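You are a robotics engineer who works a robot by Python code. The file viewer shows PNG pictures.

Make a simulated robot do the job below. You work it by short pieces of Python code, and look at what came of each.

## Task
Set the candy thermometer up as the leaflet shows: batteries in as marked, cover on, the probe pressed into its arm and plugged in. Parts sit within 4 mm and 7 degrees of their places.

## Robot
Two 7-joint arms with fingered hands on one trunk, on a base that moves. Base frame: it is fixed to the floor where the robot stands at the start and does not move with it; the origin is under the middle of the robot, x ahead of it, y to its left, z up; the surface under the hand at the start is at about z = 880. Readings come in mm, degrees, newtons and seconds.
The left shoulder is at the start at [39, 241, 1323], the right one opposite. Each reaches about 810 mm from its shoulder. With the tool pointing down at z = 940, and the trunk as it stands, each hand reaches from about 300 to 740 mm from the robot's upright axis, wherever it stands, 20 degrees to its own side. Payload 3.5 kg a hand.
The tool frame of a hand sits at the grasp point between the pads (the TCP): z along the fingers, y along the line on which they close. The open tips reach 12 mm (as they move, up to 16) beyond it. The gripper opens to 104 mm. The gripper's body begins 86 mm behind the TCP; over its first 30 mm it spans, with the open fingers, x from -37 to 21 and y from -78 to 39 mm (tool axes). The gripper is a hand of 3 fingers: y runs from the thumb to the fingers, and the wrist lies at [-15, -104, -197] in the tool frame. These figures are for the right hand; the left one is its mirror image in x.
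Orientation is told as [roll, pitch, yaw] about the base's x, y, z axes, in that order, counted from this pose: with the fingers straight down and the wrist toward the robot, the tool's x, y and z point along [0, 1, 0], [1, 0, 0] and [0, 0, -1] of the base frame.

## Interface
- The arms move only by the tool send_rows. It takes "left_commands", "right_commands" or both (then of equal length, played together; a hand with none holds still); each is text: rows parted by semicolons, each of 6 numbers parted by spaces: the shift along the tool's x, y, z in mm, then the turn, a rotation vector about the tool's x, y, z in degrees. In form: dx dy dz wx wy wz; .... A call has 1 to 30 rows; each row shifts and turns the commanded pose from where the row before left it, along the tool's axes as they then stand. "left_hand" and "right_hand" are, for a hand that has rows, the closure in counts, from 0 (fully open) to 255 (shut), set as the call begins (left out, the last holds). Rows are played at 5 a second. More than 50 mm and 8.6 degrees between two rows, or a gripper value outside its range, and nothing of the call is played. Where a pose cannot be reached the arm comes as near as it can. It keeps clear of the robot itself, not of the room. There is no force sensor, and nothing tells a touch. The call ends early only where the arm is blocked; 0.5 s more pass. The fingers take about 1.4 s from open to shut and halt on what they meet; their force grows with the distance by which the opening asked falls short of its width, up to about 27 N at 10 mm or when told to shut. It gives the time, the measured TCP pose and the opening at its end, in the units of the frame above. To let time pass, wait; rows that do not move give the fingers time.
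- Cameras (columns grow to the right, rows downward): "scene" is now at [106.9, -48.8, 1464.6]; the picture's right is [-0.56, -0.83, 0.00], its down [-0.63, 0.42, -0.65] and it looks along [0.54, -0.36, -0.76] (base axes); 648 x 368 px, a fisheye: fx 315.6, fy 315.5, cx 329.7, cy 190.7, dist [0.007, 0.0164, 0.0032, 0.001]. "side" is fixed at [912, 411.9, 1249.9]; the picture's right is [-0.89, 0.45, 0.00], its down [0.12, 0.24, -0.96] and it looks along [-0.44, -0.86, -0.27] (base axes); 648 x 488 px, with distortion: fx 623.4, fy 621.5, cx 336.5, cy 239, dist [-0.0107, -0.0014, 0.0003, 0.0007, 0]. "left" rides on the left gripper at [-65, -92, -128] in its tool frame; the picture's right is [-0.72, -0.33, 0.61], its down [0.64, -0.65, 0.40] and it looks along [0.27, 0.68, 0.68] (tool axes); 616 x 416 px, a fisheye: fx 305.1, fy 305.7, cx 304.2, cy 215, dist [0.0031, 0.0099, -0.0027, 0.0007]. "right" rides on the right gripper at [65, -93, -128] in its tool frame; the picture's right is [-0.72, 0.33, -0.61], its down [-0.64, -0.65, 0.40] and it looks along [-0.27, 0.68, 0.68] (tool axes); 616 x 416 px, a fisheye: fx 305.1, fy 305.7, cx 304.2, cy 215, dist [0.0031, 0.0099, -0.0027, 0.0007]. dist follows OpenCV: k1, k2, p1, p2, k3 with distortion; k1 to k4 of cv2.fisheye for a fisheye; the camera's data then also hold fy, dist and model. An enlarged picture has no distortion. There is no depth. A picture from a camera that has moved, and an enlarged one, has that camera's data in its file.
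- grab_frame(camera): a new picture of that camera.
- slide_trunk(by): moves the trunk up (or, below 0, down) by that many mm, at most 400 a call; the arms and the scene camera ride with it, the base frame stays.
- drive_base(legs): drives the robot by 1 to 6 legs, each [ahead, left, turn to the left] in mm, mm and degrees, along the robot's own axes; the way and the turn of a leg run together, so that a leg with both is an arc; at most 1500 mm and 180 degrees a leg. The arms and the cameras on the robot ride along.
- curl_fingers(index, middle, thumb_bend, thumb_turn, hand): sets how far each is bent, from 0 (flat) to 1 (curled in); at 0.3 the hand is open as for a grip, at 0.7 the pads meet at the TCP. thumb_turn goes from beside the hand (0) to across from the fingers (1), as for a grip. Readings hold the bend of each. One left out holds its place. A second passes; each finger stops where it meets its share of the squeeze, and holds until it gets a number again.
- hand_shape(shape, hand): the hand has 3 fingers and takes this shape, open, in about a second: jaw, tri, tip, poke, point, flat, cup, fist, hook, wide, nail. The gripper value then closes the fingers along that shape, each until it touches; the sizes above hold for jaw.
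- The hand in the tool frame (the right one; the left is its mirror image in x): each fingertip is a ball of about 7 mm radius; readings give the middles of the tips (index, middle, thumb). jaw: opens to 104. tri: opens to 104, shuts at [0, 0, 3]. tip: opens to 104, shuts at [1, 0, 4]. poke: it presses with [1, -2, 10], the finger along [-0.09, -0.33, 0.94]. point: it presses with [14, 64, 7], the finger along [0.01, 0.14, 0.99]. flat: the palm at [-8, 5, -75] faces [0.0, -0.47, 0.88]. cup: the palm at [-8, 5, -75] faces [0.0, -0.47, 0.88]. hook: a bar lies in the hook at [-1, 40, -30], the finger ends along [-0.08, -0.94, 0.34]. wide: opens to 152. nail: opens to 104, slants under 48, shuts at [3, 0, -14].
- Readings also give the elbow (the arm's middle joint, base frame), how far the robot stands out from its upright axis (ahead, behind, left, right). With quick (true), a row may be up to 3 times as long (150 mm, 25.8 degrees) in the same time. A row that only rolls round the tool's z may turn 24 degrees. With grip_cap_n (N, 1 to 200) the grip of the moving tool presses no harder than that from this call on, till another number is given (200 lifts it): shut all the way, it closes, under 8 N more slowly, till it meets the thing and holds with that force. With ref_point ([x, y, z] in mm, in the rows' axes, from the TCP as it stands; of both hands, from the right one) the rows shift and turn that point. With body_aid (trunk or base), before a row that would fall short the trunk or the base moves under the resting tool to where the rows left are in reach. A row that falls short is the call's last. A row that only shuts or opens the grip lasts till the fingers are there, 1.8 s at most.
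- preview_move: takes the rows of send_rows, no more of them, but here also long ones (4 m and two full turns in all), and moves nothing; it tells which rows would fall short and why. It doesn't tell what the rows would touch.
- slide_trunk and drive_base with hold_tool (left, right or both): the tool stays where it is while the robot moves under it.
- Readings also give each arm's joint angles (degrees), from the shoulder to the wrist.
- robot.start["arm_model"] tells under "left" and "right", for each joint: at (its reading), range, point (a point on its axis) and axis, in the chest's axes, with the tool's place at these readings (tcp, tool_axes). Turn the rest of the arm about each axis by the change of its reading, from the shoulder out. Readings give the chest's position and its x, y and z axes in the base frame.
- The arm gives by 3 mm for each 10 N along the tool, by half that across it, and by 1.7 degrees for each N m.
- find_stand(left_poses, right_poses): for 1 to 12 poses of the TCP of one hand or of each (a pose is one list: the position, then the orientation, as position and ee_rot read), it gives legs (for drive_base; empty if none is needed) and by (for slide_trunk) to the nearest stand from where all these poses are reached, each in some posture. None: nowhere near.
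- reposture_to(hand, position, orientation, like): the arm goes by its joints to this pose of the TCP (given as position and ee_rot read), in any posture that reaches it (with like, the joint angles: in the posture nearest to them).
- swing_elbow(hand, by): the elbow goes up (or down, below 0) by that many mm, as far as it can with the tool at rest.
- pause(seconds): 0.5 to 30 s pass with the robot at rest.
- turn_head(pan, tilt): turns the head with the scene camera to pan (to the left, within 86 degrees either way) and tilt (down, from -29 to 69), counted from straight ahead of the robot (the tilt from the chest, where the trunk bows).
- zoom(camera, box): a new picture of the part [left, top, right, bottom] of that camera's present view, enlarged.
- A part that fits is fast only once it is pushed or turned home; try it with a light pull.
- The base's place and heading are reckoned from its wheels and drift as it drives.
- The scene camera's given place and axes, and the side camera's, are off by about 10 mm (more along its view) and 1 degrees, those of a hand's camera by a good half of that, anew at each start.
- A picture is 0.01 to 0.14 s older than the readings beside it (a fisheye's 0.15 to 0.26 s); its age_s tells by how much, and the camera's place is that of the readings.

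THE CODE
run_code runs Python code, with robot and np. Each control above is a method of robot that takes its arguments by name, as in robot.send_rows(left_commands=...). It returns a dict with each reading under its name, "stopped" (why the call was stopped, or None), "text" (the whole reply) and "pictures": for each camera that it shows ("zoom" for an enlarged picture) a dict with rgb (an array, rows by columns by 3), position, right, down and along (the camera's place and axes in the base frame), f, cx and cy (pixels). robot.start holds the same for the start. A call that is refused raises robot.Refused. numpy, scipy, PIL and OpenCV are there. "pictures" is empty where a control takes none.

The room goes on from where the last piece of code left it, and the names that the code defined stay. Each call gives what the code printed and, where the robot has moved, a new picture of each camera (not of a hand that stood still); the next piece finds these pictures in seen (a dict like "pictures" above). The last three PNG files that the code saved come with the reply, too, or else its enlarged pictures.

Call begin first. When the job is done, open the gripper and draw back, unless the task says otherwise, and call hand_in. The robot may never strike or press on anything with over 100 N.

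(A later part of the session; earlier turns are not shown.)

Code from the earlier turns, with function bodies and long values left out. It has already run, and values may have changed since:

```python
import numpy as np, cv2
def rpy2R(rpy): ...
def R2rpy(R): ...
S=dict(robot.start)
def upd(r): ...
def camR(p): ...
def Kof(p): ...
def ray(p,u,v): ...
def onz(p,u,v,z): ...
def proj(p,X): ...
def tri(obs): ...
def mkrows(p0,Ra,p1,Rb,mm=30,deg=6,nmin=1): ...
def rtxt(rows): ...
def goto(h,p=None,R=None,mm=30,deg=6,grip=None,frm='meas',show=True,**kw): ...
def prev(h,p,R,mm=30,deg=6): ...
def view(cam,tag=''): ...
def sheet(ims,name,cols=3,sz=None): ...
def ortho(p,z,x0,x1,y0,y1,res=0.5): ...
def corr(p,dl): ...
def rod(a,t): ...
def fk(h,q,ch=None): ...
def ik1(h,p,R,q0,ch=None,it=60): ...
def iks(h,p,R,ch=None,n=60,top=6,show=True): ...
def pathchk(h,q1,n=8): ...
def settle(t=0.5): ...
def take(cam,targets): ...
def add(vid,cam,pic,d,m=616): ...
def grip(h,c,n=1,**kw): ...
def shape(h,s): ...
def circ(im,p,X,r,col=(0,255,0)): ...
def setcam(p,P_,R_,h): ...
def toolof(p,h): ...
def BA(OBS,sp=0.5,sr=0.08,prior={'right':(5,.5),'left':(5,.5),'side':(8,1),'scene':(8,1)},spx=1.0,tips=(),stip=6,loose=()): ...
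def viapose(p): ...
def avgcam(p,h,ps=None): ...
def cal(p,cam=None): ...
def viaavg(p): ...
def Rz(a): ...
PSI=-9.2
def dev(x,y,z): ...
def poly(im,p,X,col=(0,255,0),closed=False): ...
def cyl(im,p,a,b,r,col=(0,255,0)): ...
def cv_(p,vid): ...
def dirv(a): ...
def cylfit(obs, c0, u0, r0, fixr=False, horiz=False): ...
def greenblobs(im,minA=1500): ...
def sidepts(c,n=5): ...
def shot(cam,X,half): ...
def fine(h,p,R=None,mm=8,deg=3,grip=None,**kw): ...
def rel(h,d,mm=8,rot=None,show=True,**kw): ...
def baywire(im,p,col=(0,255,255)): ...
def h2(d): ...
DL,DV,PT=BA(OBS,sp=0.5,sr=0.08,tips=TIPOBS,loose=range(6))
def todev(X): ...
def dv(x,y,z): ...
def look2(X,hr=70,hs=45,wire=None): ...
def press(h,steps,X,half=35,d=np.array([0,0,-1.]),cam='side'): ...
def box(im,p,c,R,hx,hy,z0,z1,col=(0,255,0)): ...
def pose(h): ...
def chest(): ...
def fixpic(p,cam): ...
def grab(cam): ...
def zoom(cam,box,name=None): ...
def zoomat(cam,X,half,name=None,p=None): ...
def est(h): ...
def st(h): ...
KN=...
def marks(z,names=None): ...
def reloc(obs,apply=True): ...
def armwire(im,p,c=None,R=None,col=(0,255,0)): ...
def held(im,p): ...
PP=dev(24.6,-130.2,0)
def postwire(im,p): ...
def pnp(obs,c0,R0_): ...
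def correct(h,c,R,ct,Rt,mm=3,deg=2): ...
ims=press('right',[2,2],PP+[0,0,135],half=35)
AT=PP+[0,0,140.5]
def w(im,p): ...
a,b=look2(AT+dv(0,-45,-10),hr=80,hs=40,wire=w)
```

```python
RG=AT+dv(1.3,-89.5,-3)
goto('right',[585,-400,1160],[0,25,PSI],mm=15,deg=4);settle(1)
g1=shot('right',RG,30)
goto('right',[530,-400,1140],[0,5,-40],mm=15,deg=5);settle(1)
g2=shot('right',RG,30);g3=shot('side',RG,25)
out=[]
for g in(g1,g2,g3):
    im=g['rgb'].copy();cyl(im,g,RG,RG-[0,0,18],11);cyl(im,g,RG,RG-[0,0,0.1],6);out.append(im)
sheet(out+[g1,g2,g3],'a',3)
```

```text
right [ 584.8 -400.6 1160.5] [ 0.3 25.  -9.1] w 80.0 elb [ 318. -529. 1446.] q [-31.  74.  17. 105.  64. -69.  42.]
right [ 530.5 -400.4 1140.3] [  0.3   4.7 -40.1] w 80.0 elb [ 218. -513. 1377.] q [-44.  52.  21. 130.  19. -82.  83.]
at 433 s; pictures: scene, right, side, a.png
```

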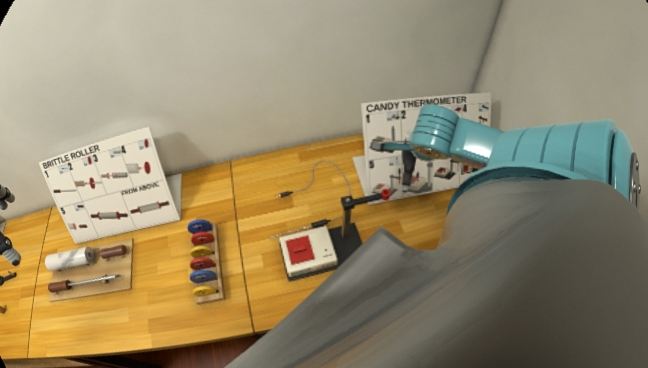

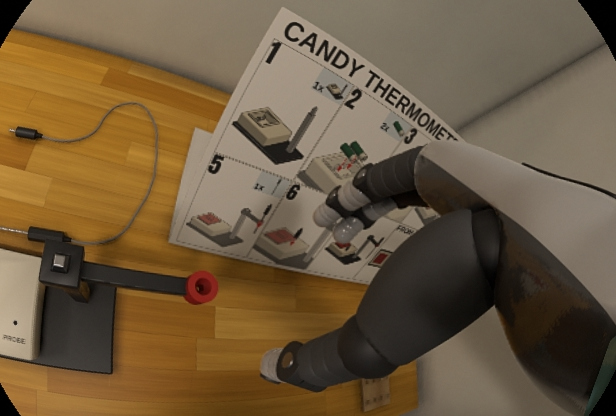

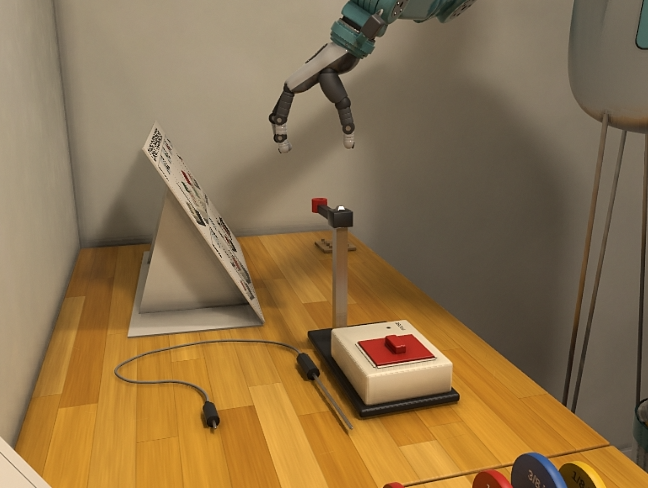

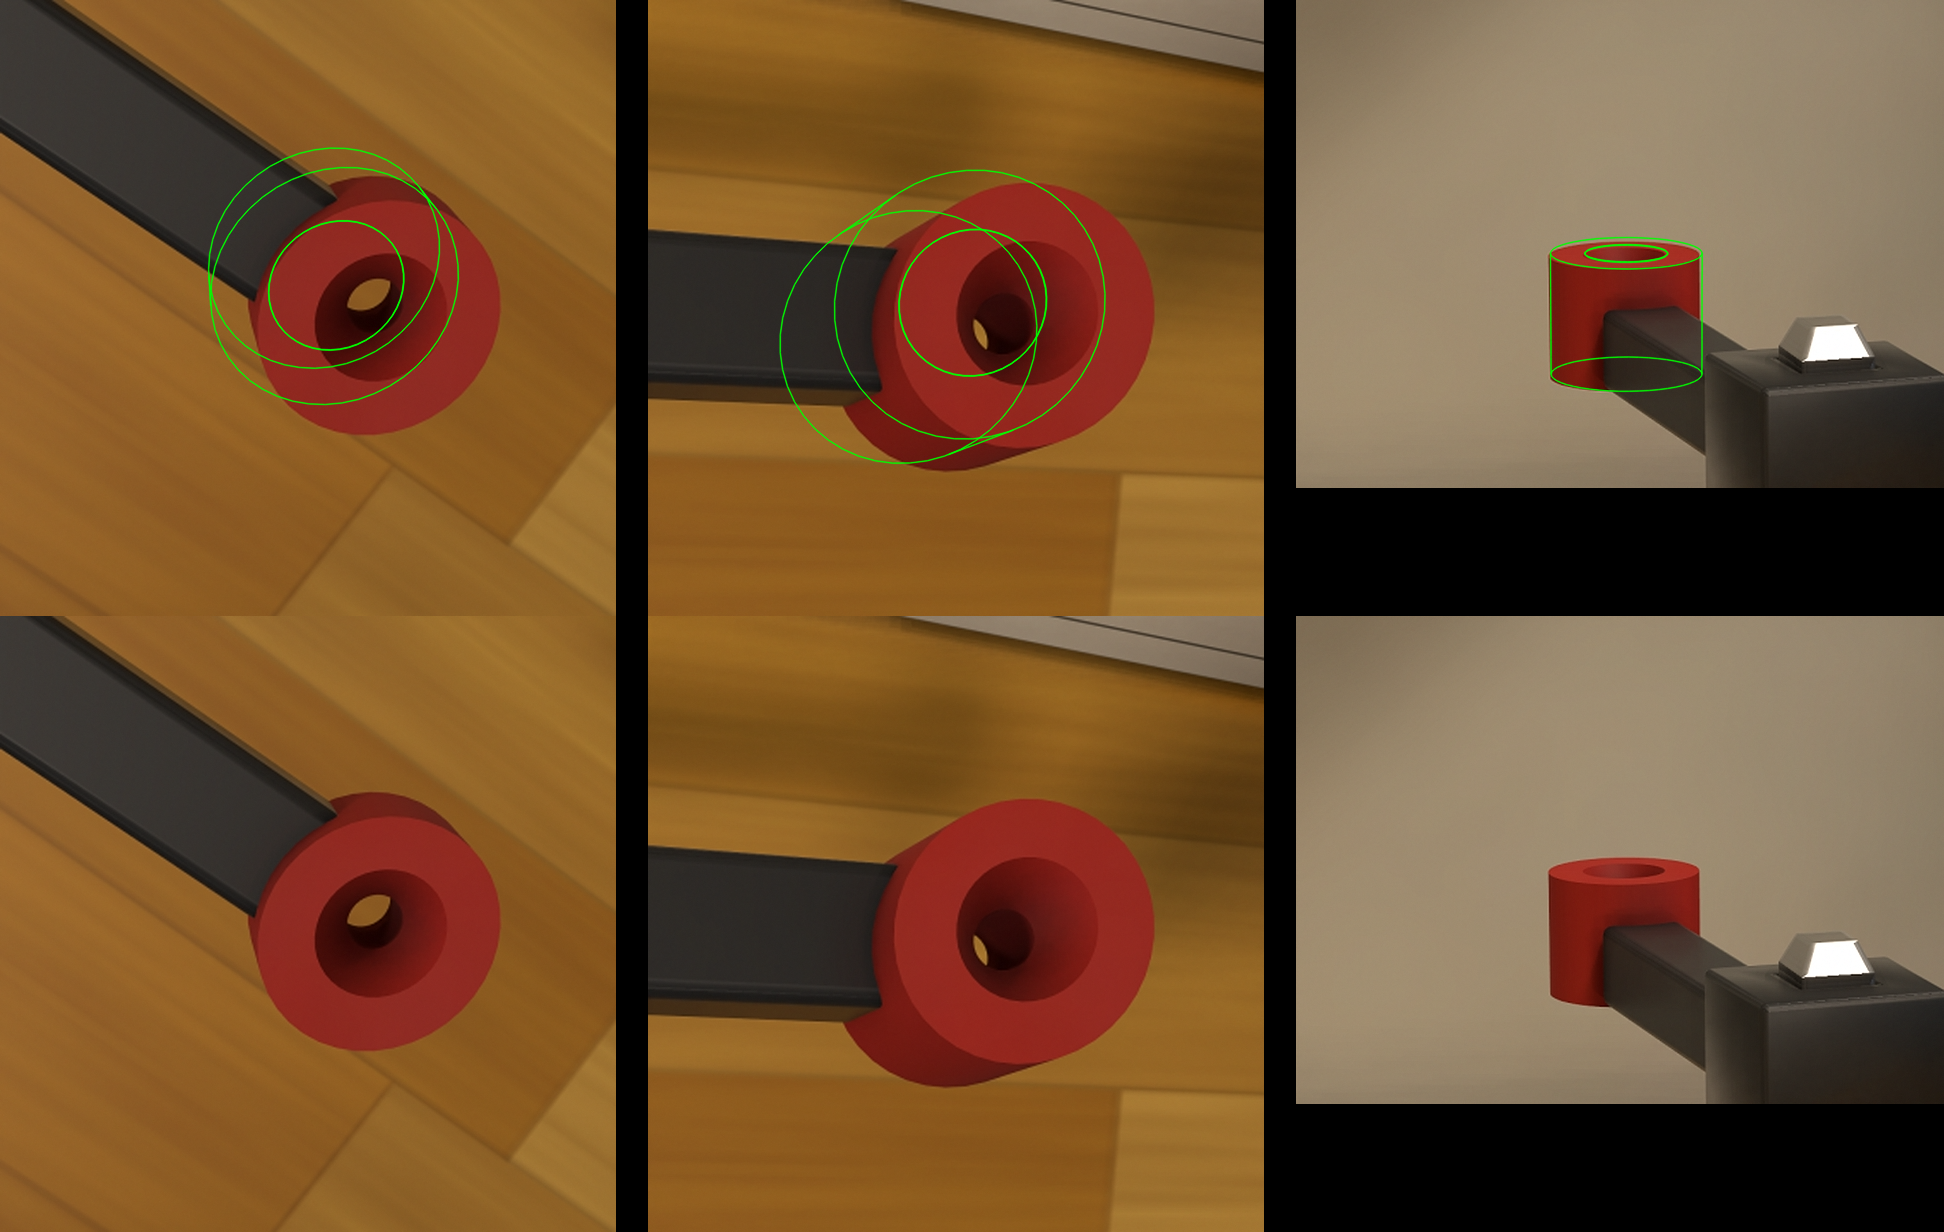

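```python
t=tri([(g1,381,317),(g2,1027-648,313),(g3,1624-1296,255)]);RG=t[0];print(t,todev(RG));KN['ring']=RG;KN.pop('hole')
shape('right','jaw');grip('right',228)
goto('right',[580,-280,1200],[0,0,-20],mm=25)
goto('right',[650,-100,1230],[0,0,-8],mm=25)
r=upd(robot.slide_trunk(by=-190));st('right');st('left');print(S['chest position'])
TIP=PT['ptip'];PF=np.array([625.9,-201.4,887.9]);pu=(TIP-PF)/np.linalg.norm(TIP-PF);print(TIP,pu,np.linalg.norm(TIP-PF))
PY=np.degrees(np.arctan2(-pu[0],pu[1]));G=TIP-pu*12.5;G[2]=893;print(PY,G,todev(G))
goto('right',G+[0,0,70],[0,0,PY],mm=20);fine('right',G+[0,0,25],[0,0,PY]);print(S['right_gripper_width'],S['right_fingertips'])
def w(im,p): cyl(im,p,TIP,PF,2);cyl(im,p,PF,PF-45*pu,8)
a,b=look2(G+[0,0,5],hr=80,hs=60,wire=w)
```

```text
(array([ 540.7, -364.3, 1065.2]), [0.5, 0.3, 0.6]) [  25.3 -224.8  136.1]
right [ 580.4 -280.2 1198.7] [ -0.4  -0.2 -20. ] w 9.8 elb [ 324. -492. 1364.] q [-10.  59.  -7. 136.  19. -94.  78.]
right [ 649.   -99.  1228.6] [-0.2  0.  -7.9] w 9.8 elb [ 438. -334. 1314.] q [  32.   32.  -36.  116.   12. -106.   64.]
right [ 648.5  -99.2 1040.6] [ 0.2 -0.2 -7.9] w 9.8 elb [ 402. -287. 1078.] q [  24.   19.  -21.  120.   -2. -109.   47.]
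left [ 505.   263.  1230.1] [ 0.  -0.1 20.3] w 103.6 elb [ 288.  427. 1265.] q [  73.   32.  -46.  122.   51. -115.   62.]
[151.0, -23.9, 1336.0]
[640.7 -77.4 887. ] [ 0.1  1.  -0. ] 124.89926877055498
-6.822298195877988 [639.3 -89.8 893. ] [ 78.7  61.9 -36.2]
right [640.3 -89.4 962.8] [ 0.   0.2 -6.8] w 9.8 elb [ 368. -294. 1060.] q [ 16.  19. -24. 114.  -6. -95.  51.]
fine right [639.4 -90.1 916.9] [ 0.   0.1 -6.9] err [ 0.1 -0.3 -1.1] w 9.8
9.8 [[5.8, 11.4, 3.8], [-10.7, 11.4, 4.1], [0.0, -13.0, 2.9]]
at 446 s; pictures: scene, right, left, side, a.png
```

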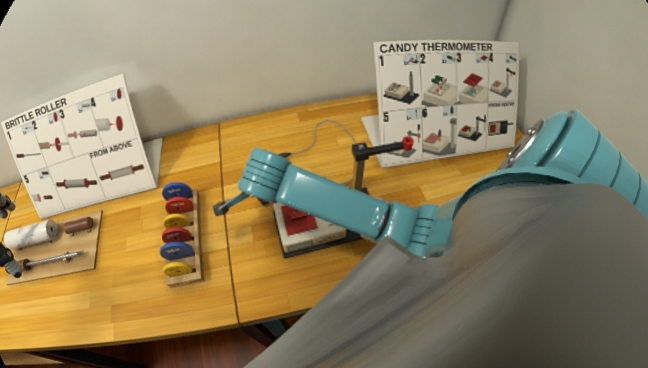

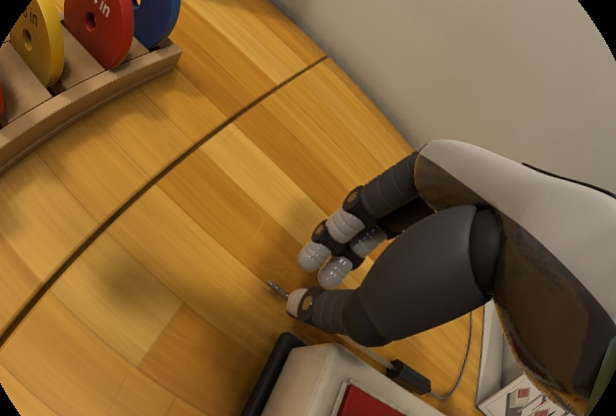

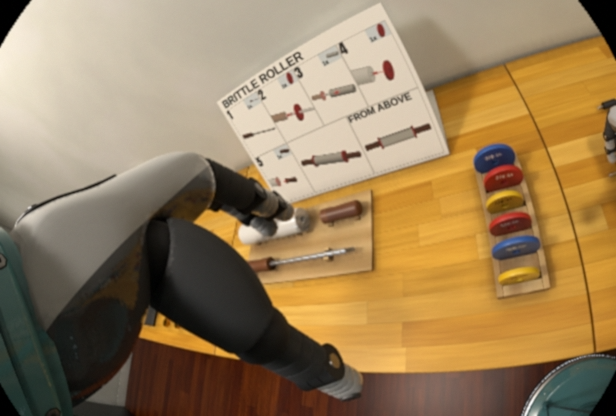

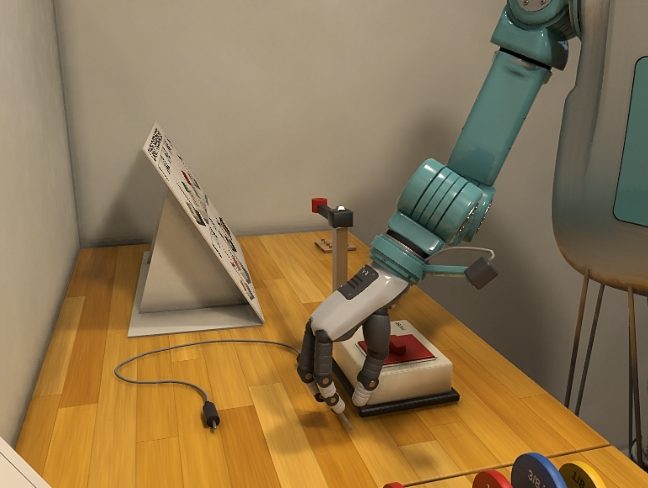

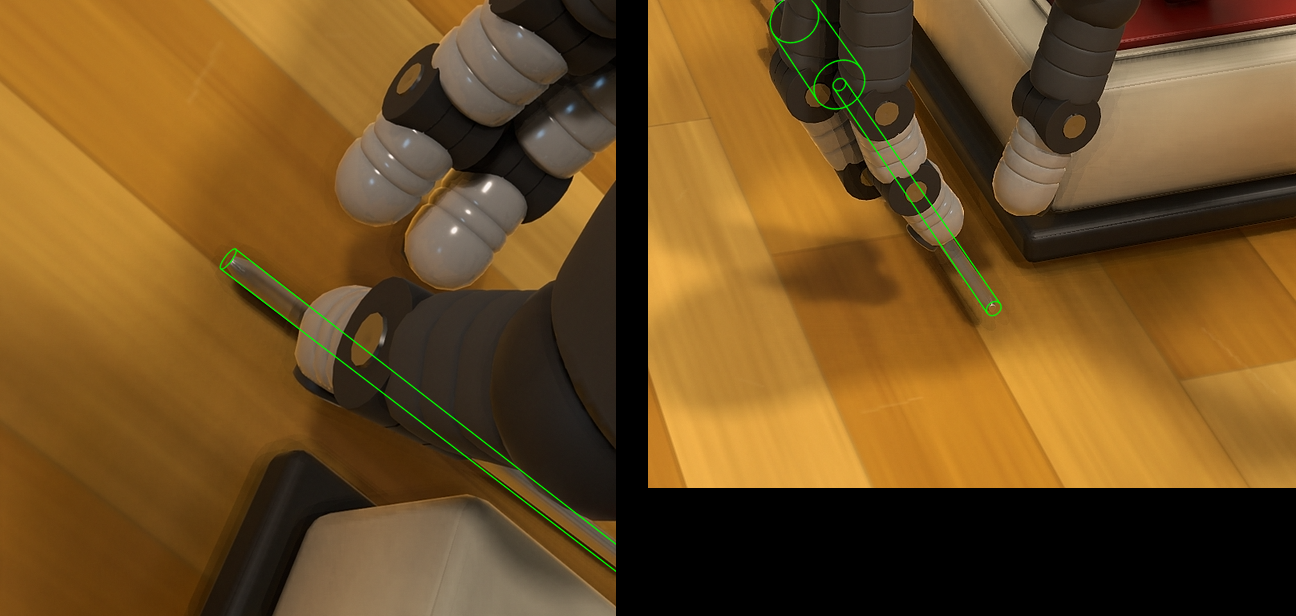

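```python
r=upd(robot.swing_elbow(hand='right',by=170));st('right')
fine('right',G+[0.5,0,10],[0,0,PY]);fine('right',G+[0.5,0,-0.3],[0,0,PY],mm=3)
grip('right',255,n=3,grip_cap_n=8);print(S['right_gripper_width'],S['right_fingertips'])
a0=shot('side',G+[0,-40,5],80)
rel('right',dv(3,25,1),mm=4);print(S['right_fingertips'])
a1=shot('side',G+[0,-40,5],80);sheet([a0,a1,shot('right',G+[0,0,0],120)],'a',3)
```

```text
right [639.  -90.7 916.9] [ 0.1  0.1 -6.9] w 9.8 elb [ 514. -354. 1225.] q [  66.   44. -101.  108.   24.  -79.  109.]
fine right [640.1 -90.  903.5] [ 0.   0.1 -6.9] err [ 0.4 -0.2  0.5] w 9.8
fine right [640.5 -88.4 892.6] [ 0.   0.1 -6.8] err [ 0.8  1.4 -0.1] w 9.8
0.2 [[5.1, 7.7, 3.3], [-10.4, 6.5, 3.9], [0.4, -6.8, 3.1]]
rel right [647.2 -64.7 892.9] [ 0.1  0.1 -6.9] w 0.2
[[5.1, 7.7, 3.3], [-10.4, 6.5, 3.9], [0.4, -6.8, 3.1]]
at 455 s; pictures: scene, right, side, a.png
```

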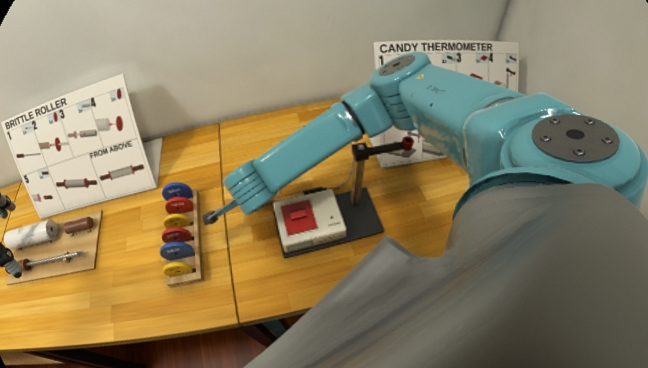

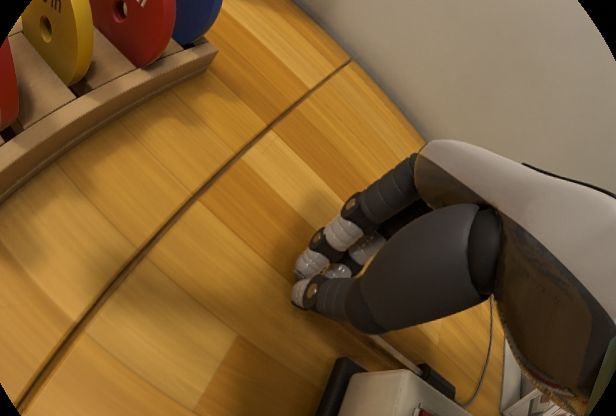

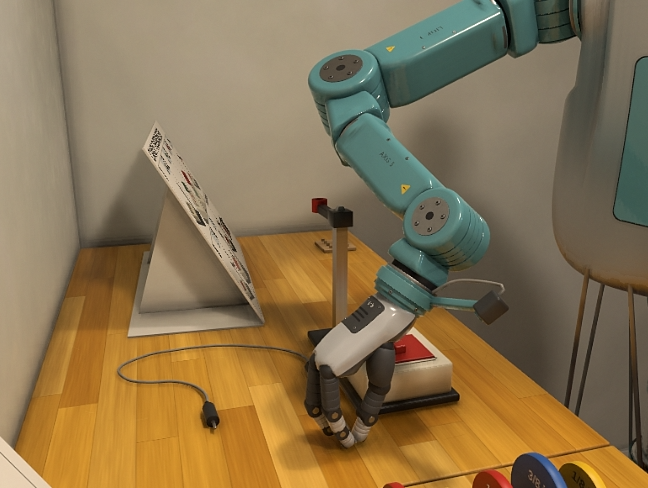

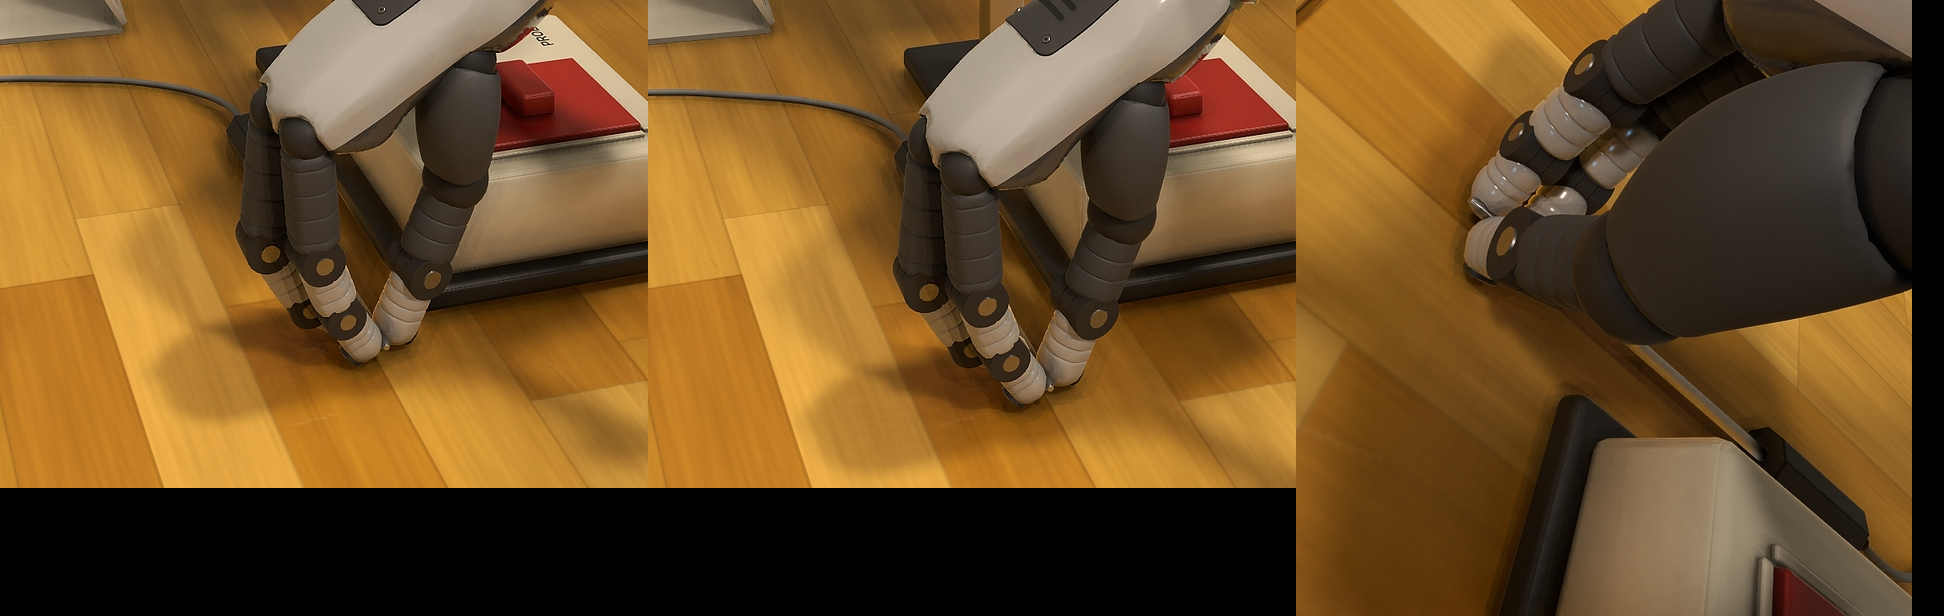

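```python
rel('right',dv(40,50,0.5),mm=4);print(S['right_fingertips']);st('right')
P_=pose('right')[0]
a1=shot('side',P_+[0,-80,5],100);a0=shot('right',P_+[-25,-130,0],70);sheet([a0,a1],'a',3)
```

```text
rel right [693.8 -22.1 893.5] [ 0.1  0.1 -6.9] w 0.2
[[5.1, 7.7, 3.3], [-10.4, 6.5, 3.9], [0.4, -6.8, 3.1]]
right [694.  -22.6 892.3] [ 0.1  0.2 -6.9] w 0.2 elb [ 524. -276. 1204.] q [ 66.  29. -98.  84.  28. -72. 102.]
at 459 s; pictures: scene, right, side, a.png
```

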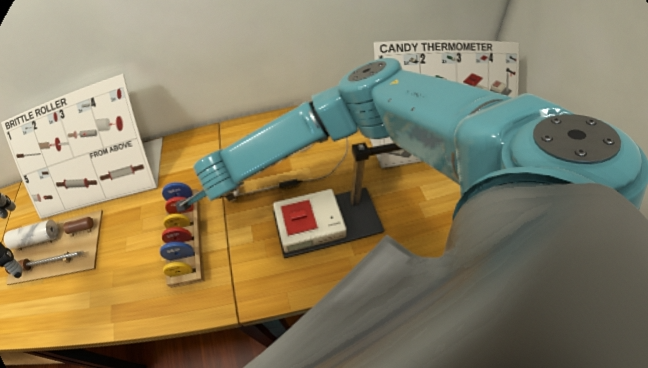

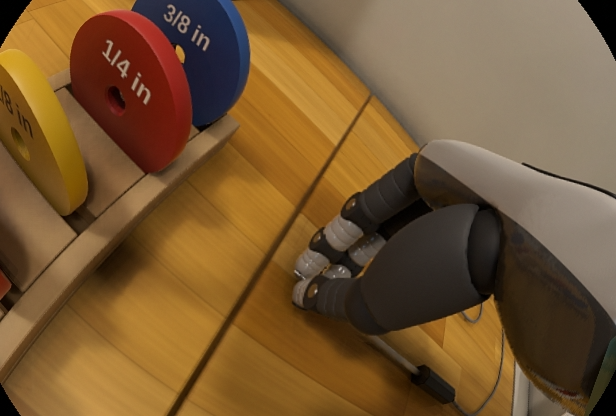

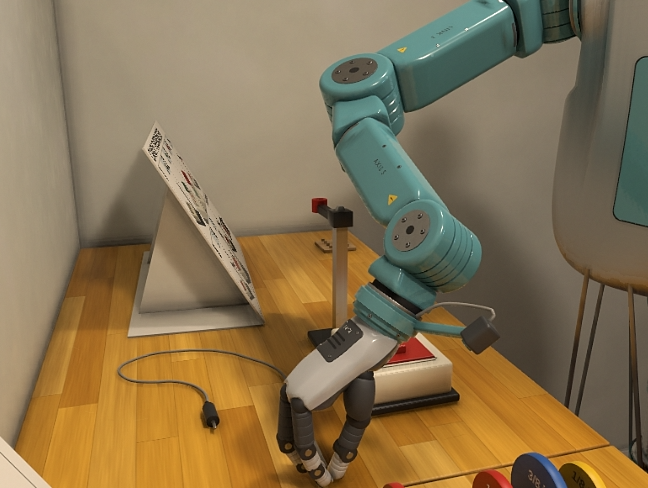

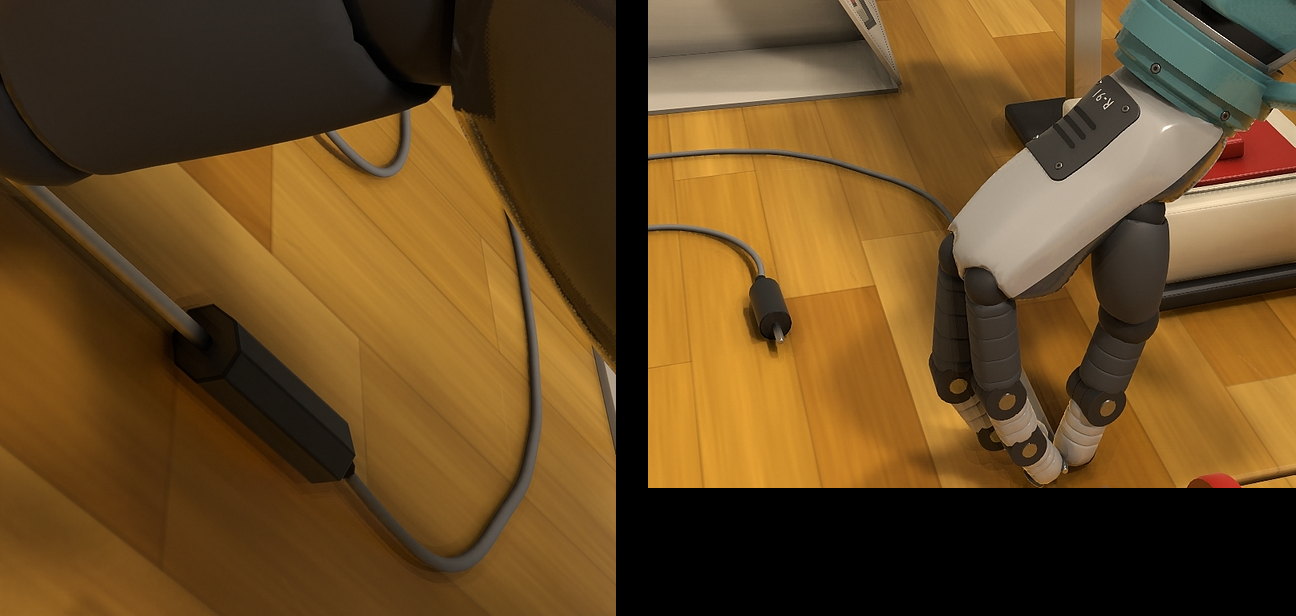

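```python
grip('right',225,n=3);rel('right',[0,0,60],mm=8,show=False)
shape('right','tri');grip('right',200)
PLF=np.array([761.3,-156.4,887.2]);plu=np.array([762.8-756,-142.7+195.9,0]);plu/=np.linalg.norm(plu);LY=np.degrees(np.arctan2(-plu[0],plu[1]));PLC=PLF-15*plu;print(LY,PLC)
goto('right',PLC+[0,40,100],[0,0,LY],mm=20);settle();st('right')
h1=shot('right',[680,-130,888],110)
goto('right',PLC+[0,0,50],[0,0,LY],mm=20);fine('right',PLC+[0,0,25],[0,0,LY]);print(S['right_fingertips'])
def plugwire(im,p,F=None,u=None,col=(0,255,0)):
    F=PLF if F is None else F;u=plu if u is None else u
    cyl(im,p,F,F-30*u,7,col);cyl(im,p,F,F+14*u,1.9,col)
a,b=look2(PLC,hr=70,hs=45,wire=plugwire);sheet([h1,shot('side',[690,-100,888],90)],'b',2)
```

```text
-7.284023654416811 [ 759.4 -171.3  887.2]
right [ 760.1 -130.5  988.3] [-0.  -0.2 -6.9] w 23.2 elb [ 522. -370. 1267.] q [ 76.  48. -95.  93.  39. -68.  87.]
right [ 760.6 -129.5  987.8] [-0.1 -0.4 -7. ] w 23.2 elb [ 522. -370. 1267.] q [ 76.  48. -95.  93.  39. -68.  87.]
right [ 759.2 -169.8  937.2] [ 0.   0.1 -7.4] w 23.2 elb [ 507. -384. 1254.] q [ 71.  52. -97.  90.  35. -59.  89.]
fine right [ 758.6 -172.7  912.6] [ 0.   0.1 -7.4] err [-0.8 -1.4  0.4] w 23.2
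[[8.7, 19.0, 4.4], [-9.0, 17.9, 3.6], [0.5, -18.8, 2.8]]
at 471 s; pictures: scene, right, side, a.png, b.png
```

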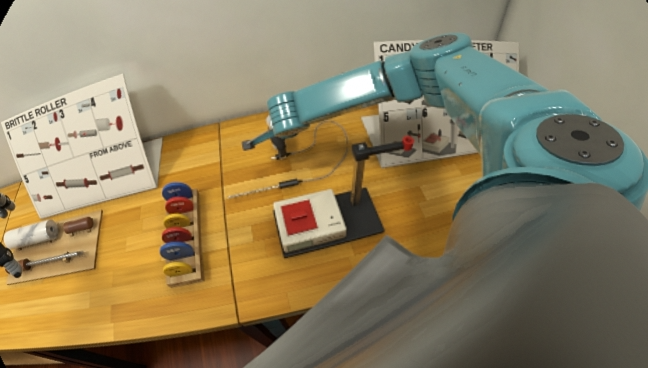

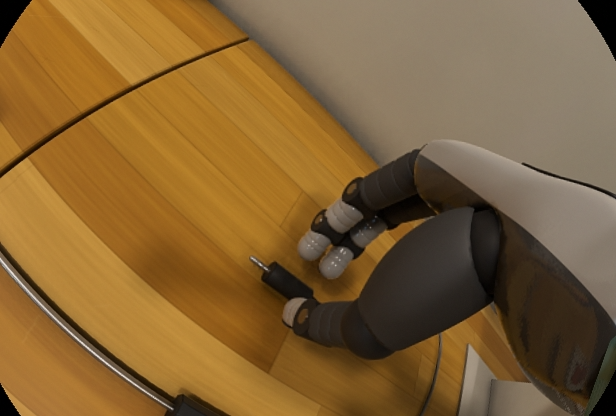

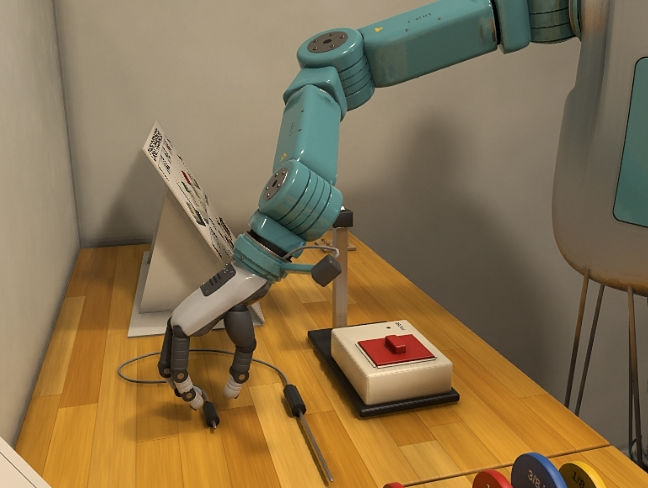

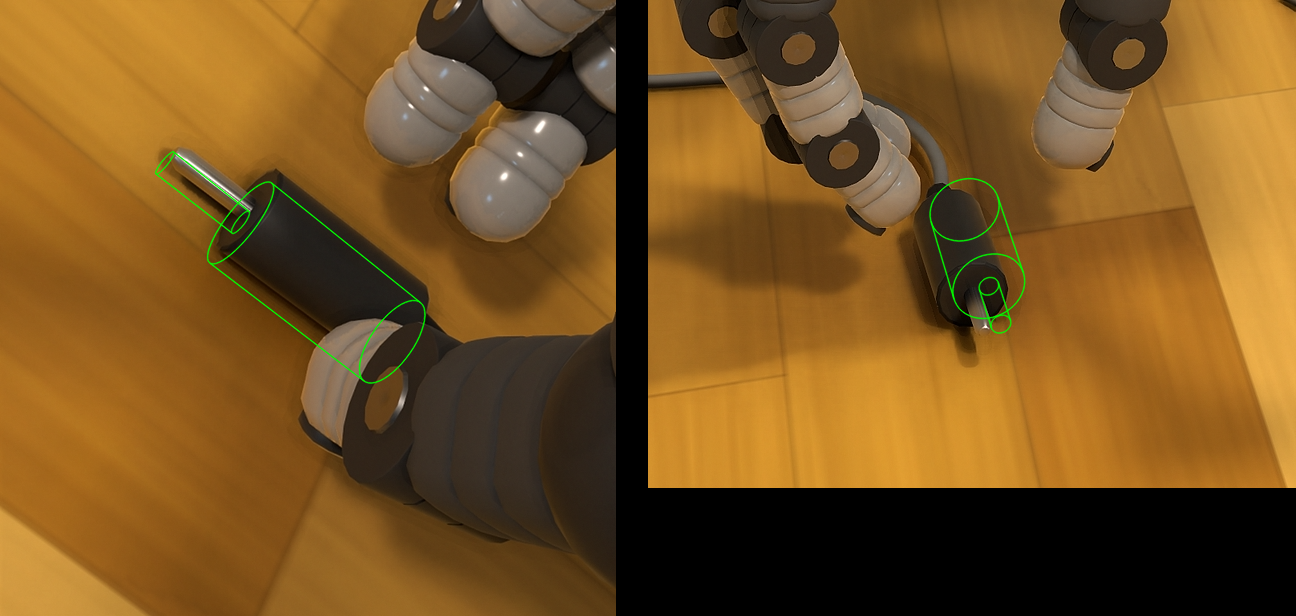

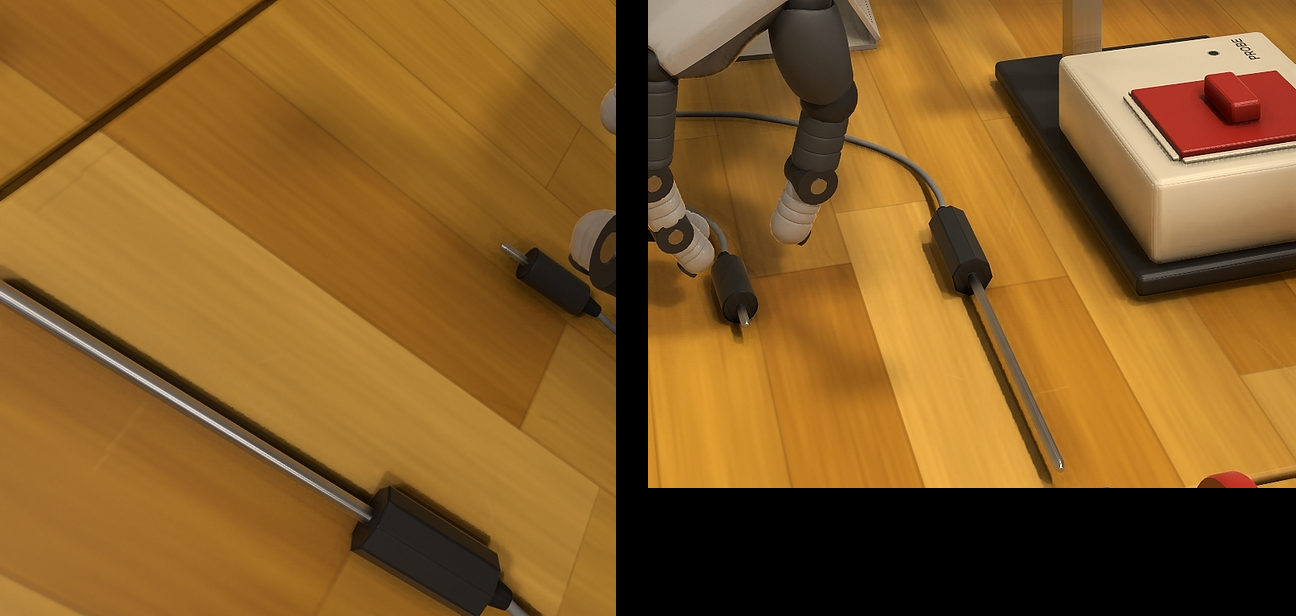

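```python
t1=tri([(a,178,153),(b,986-648,326)]);t2=tri([(a,250,212),(b,973-648,292)]);print(t1,t2)
PLF=t2[0].copy();PLF[2]=887.1;PLC=PLF-15*plu
fine('right',PLC+[0,0,6],[0,0,LY],mm=4)
grip('right',255,n=3,grip_cap_n=7);print(S['right_gripper_width'],S['right_fingertips'])
rel('right',[0,0,12],mm=4)
goto('right',[776,-45,904],[0,0,LY],mm=10);settle();print(S['right_fingertips'])
a,b=look2([776,-45,890],hr=90,hs=80)
```

```text
(array([ 765.6, -143.9,  886.7]), [0.1, 0.1]) (array([ 764.1, -157.9,  885.9]), [0.1, 0.1])
fine right [ 761.2 -172.1  893.4] [ 0.   0.2 -7.4] err [-1.   0.7  0.3] w 23.2
9.6 [[8.7, 10.4, 4.2], [-8.4, 11.5, 4.4], [0.3, -12.6, 2.5]]
rel right [ 761.8 -172.   905.2] [-0.   0.1 -7.4] w 9.2
right [775.3 -45.9 903.7] [-0.1 -0.1 -7.2] w 8.7 elb [ 529. -266. 1218.] q [ 69.  27. -96.  67.  35. -60.  90.]
[[8.7, 10.4, 4.2], [-8.4, 11.5, 4.4], [0.1, -13.4, 2.9]]
at 479 s; pictures: scene, right, side, a.png
```

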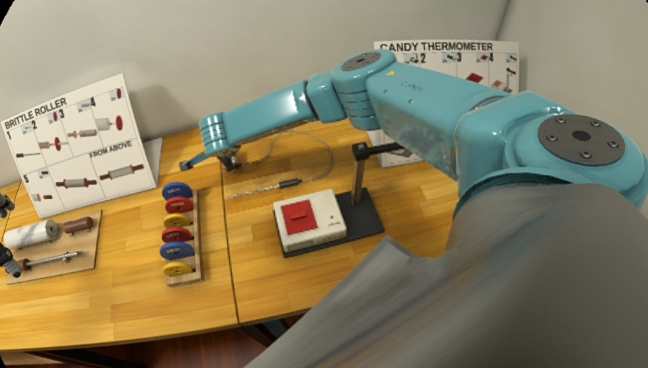

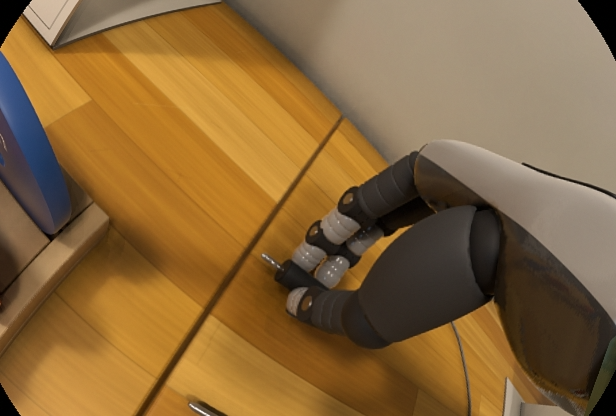

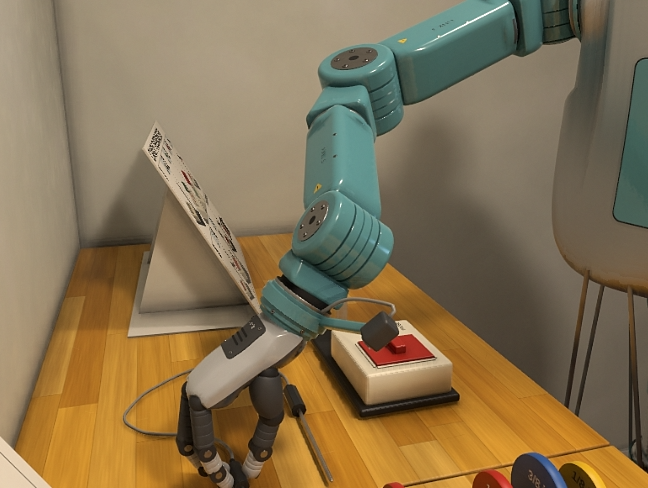

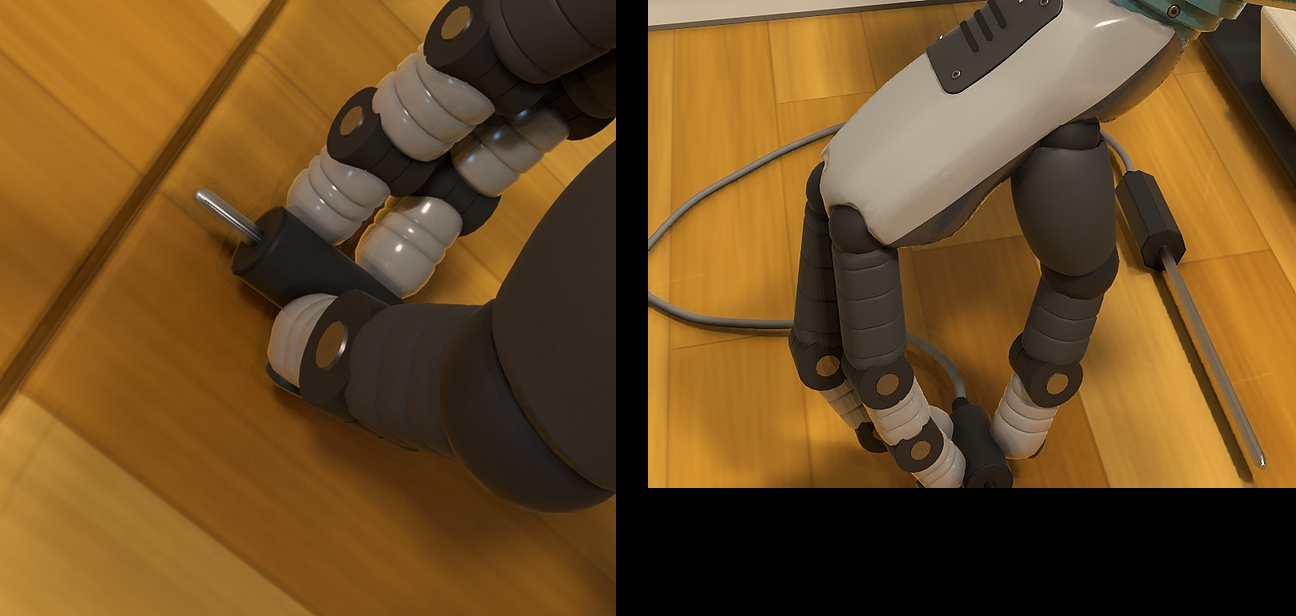

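```python
rel('right',[-2,-12,-11.3],mm=3)
grip('right',212,n=3);settle(1);grip('right',195,n=3)
rel('right',[0,0,70],mm=8)
a,b=look2([774,-58,887],hr=70,hs=50)
goto('right',[700,-110,1100],[0,5,-20],mm=25);settle()
a2=shot('right',[720,-130,887],130);b2=shot('side',[740,-130,888],130);sheet([a2,b2],'b',2)
```

```text
rel right [773.  -57.3 893.8] [ 0.  -0.1 -7.1] w 8.7
rel right [772.7 -56.6 963. ] [-0.  -0.1 -7.2] w 23.0
right [ 699.7 -111.2 1100. ] [  0.    4.8 -19.5] w 23.0 elb [ 525. -368. 1314.] q [ 86.  49. -87. 107.  54. -94.  97.]
at 490 s; pictures: scene, right, side, a.png, b.png
```

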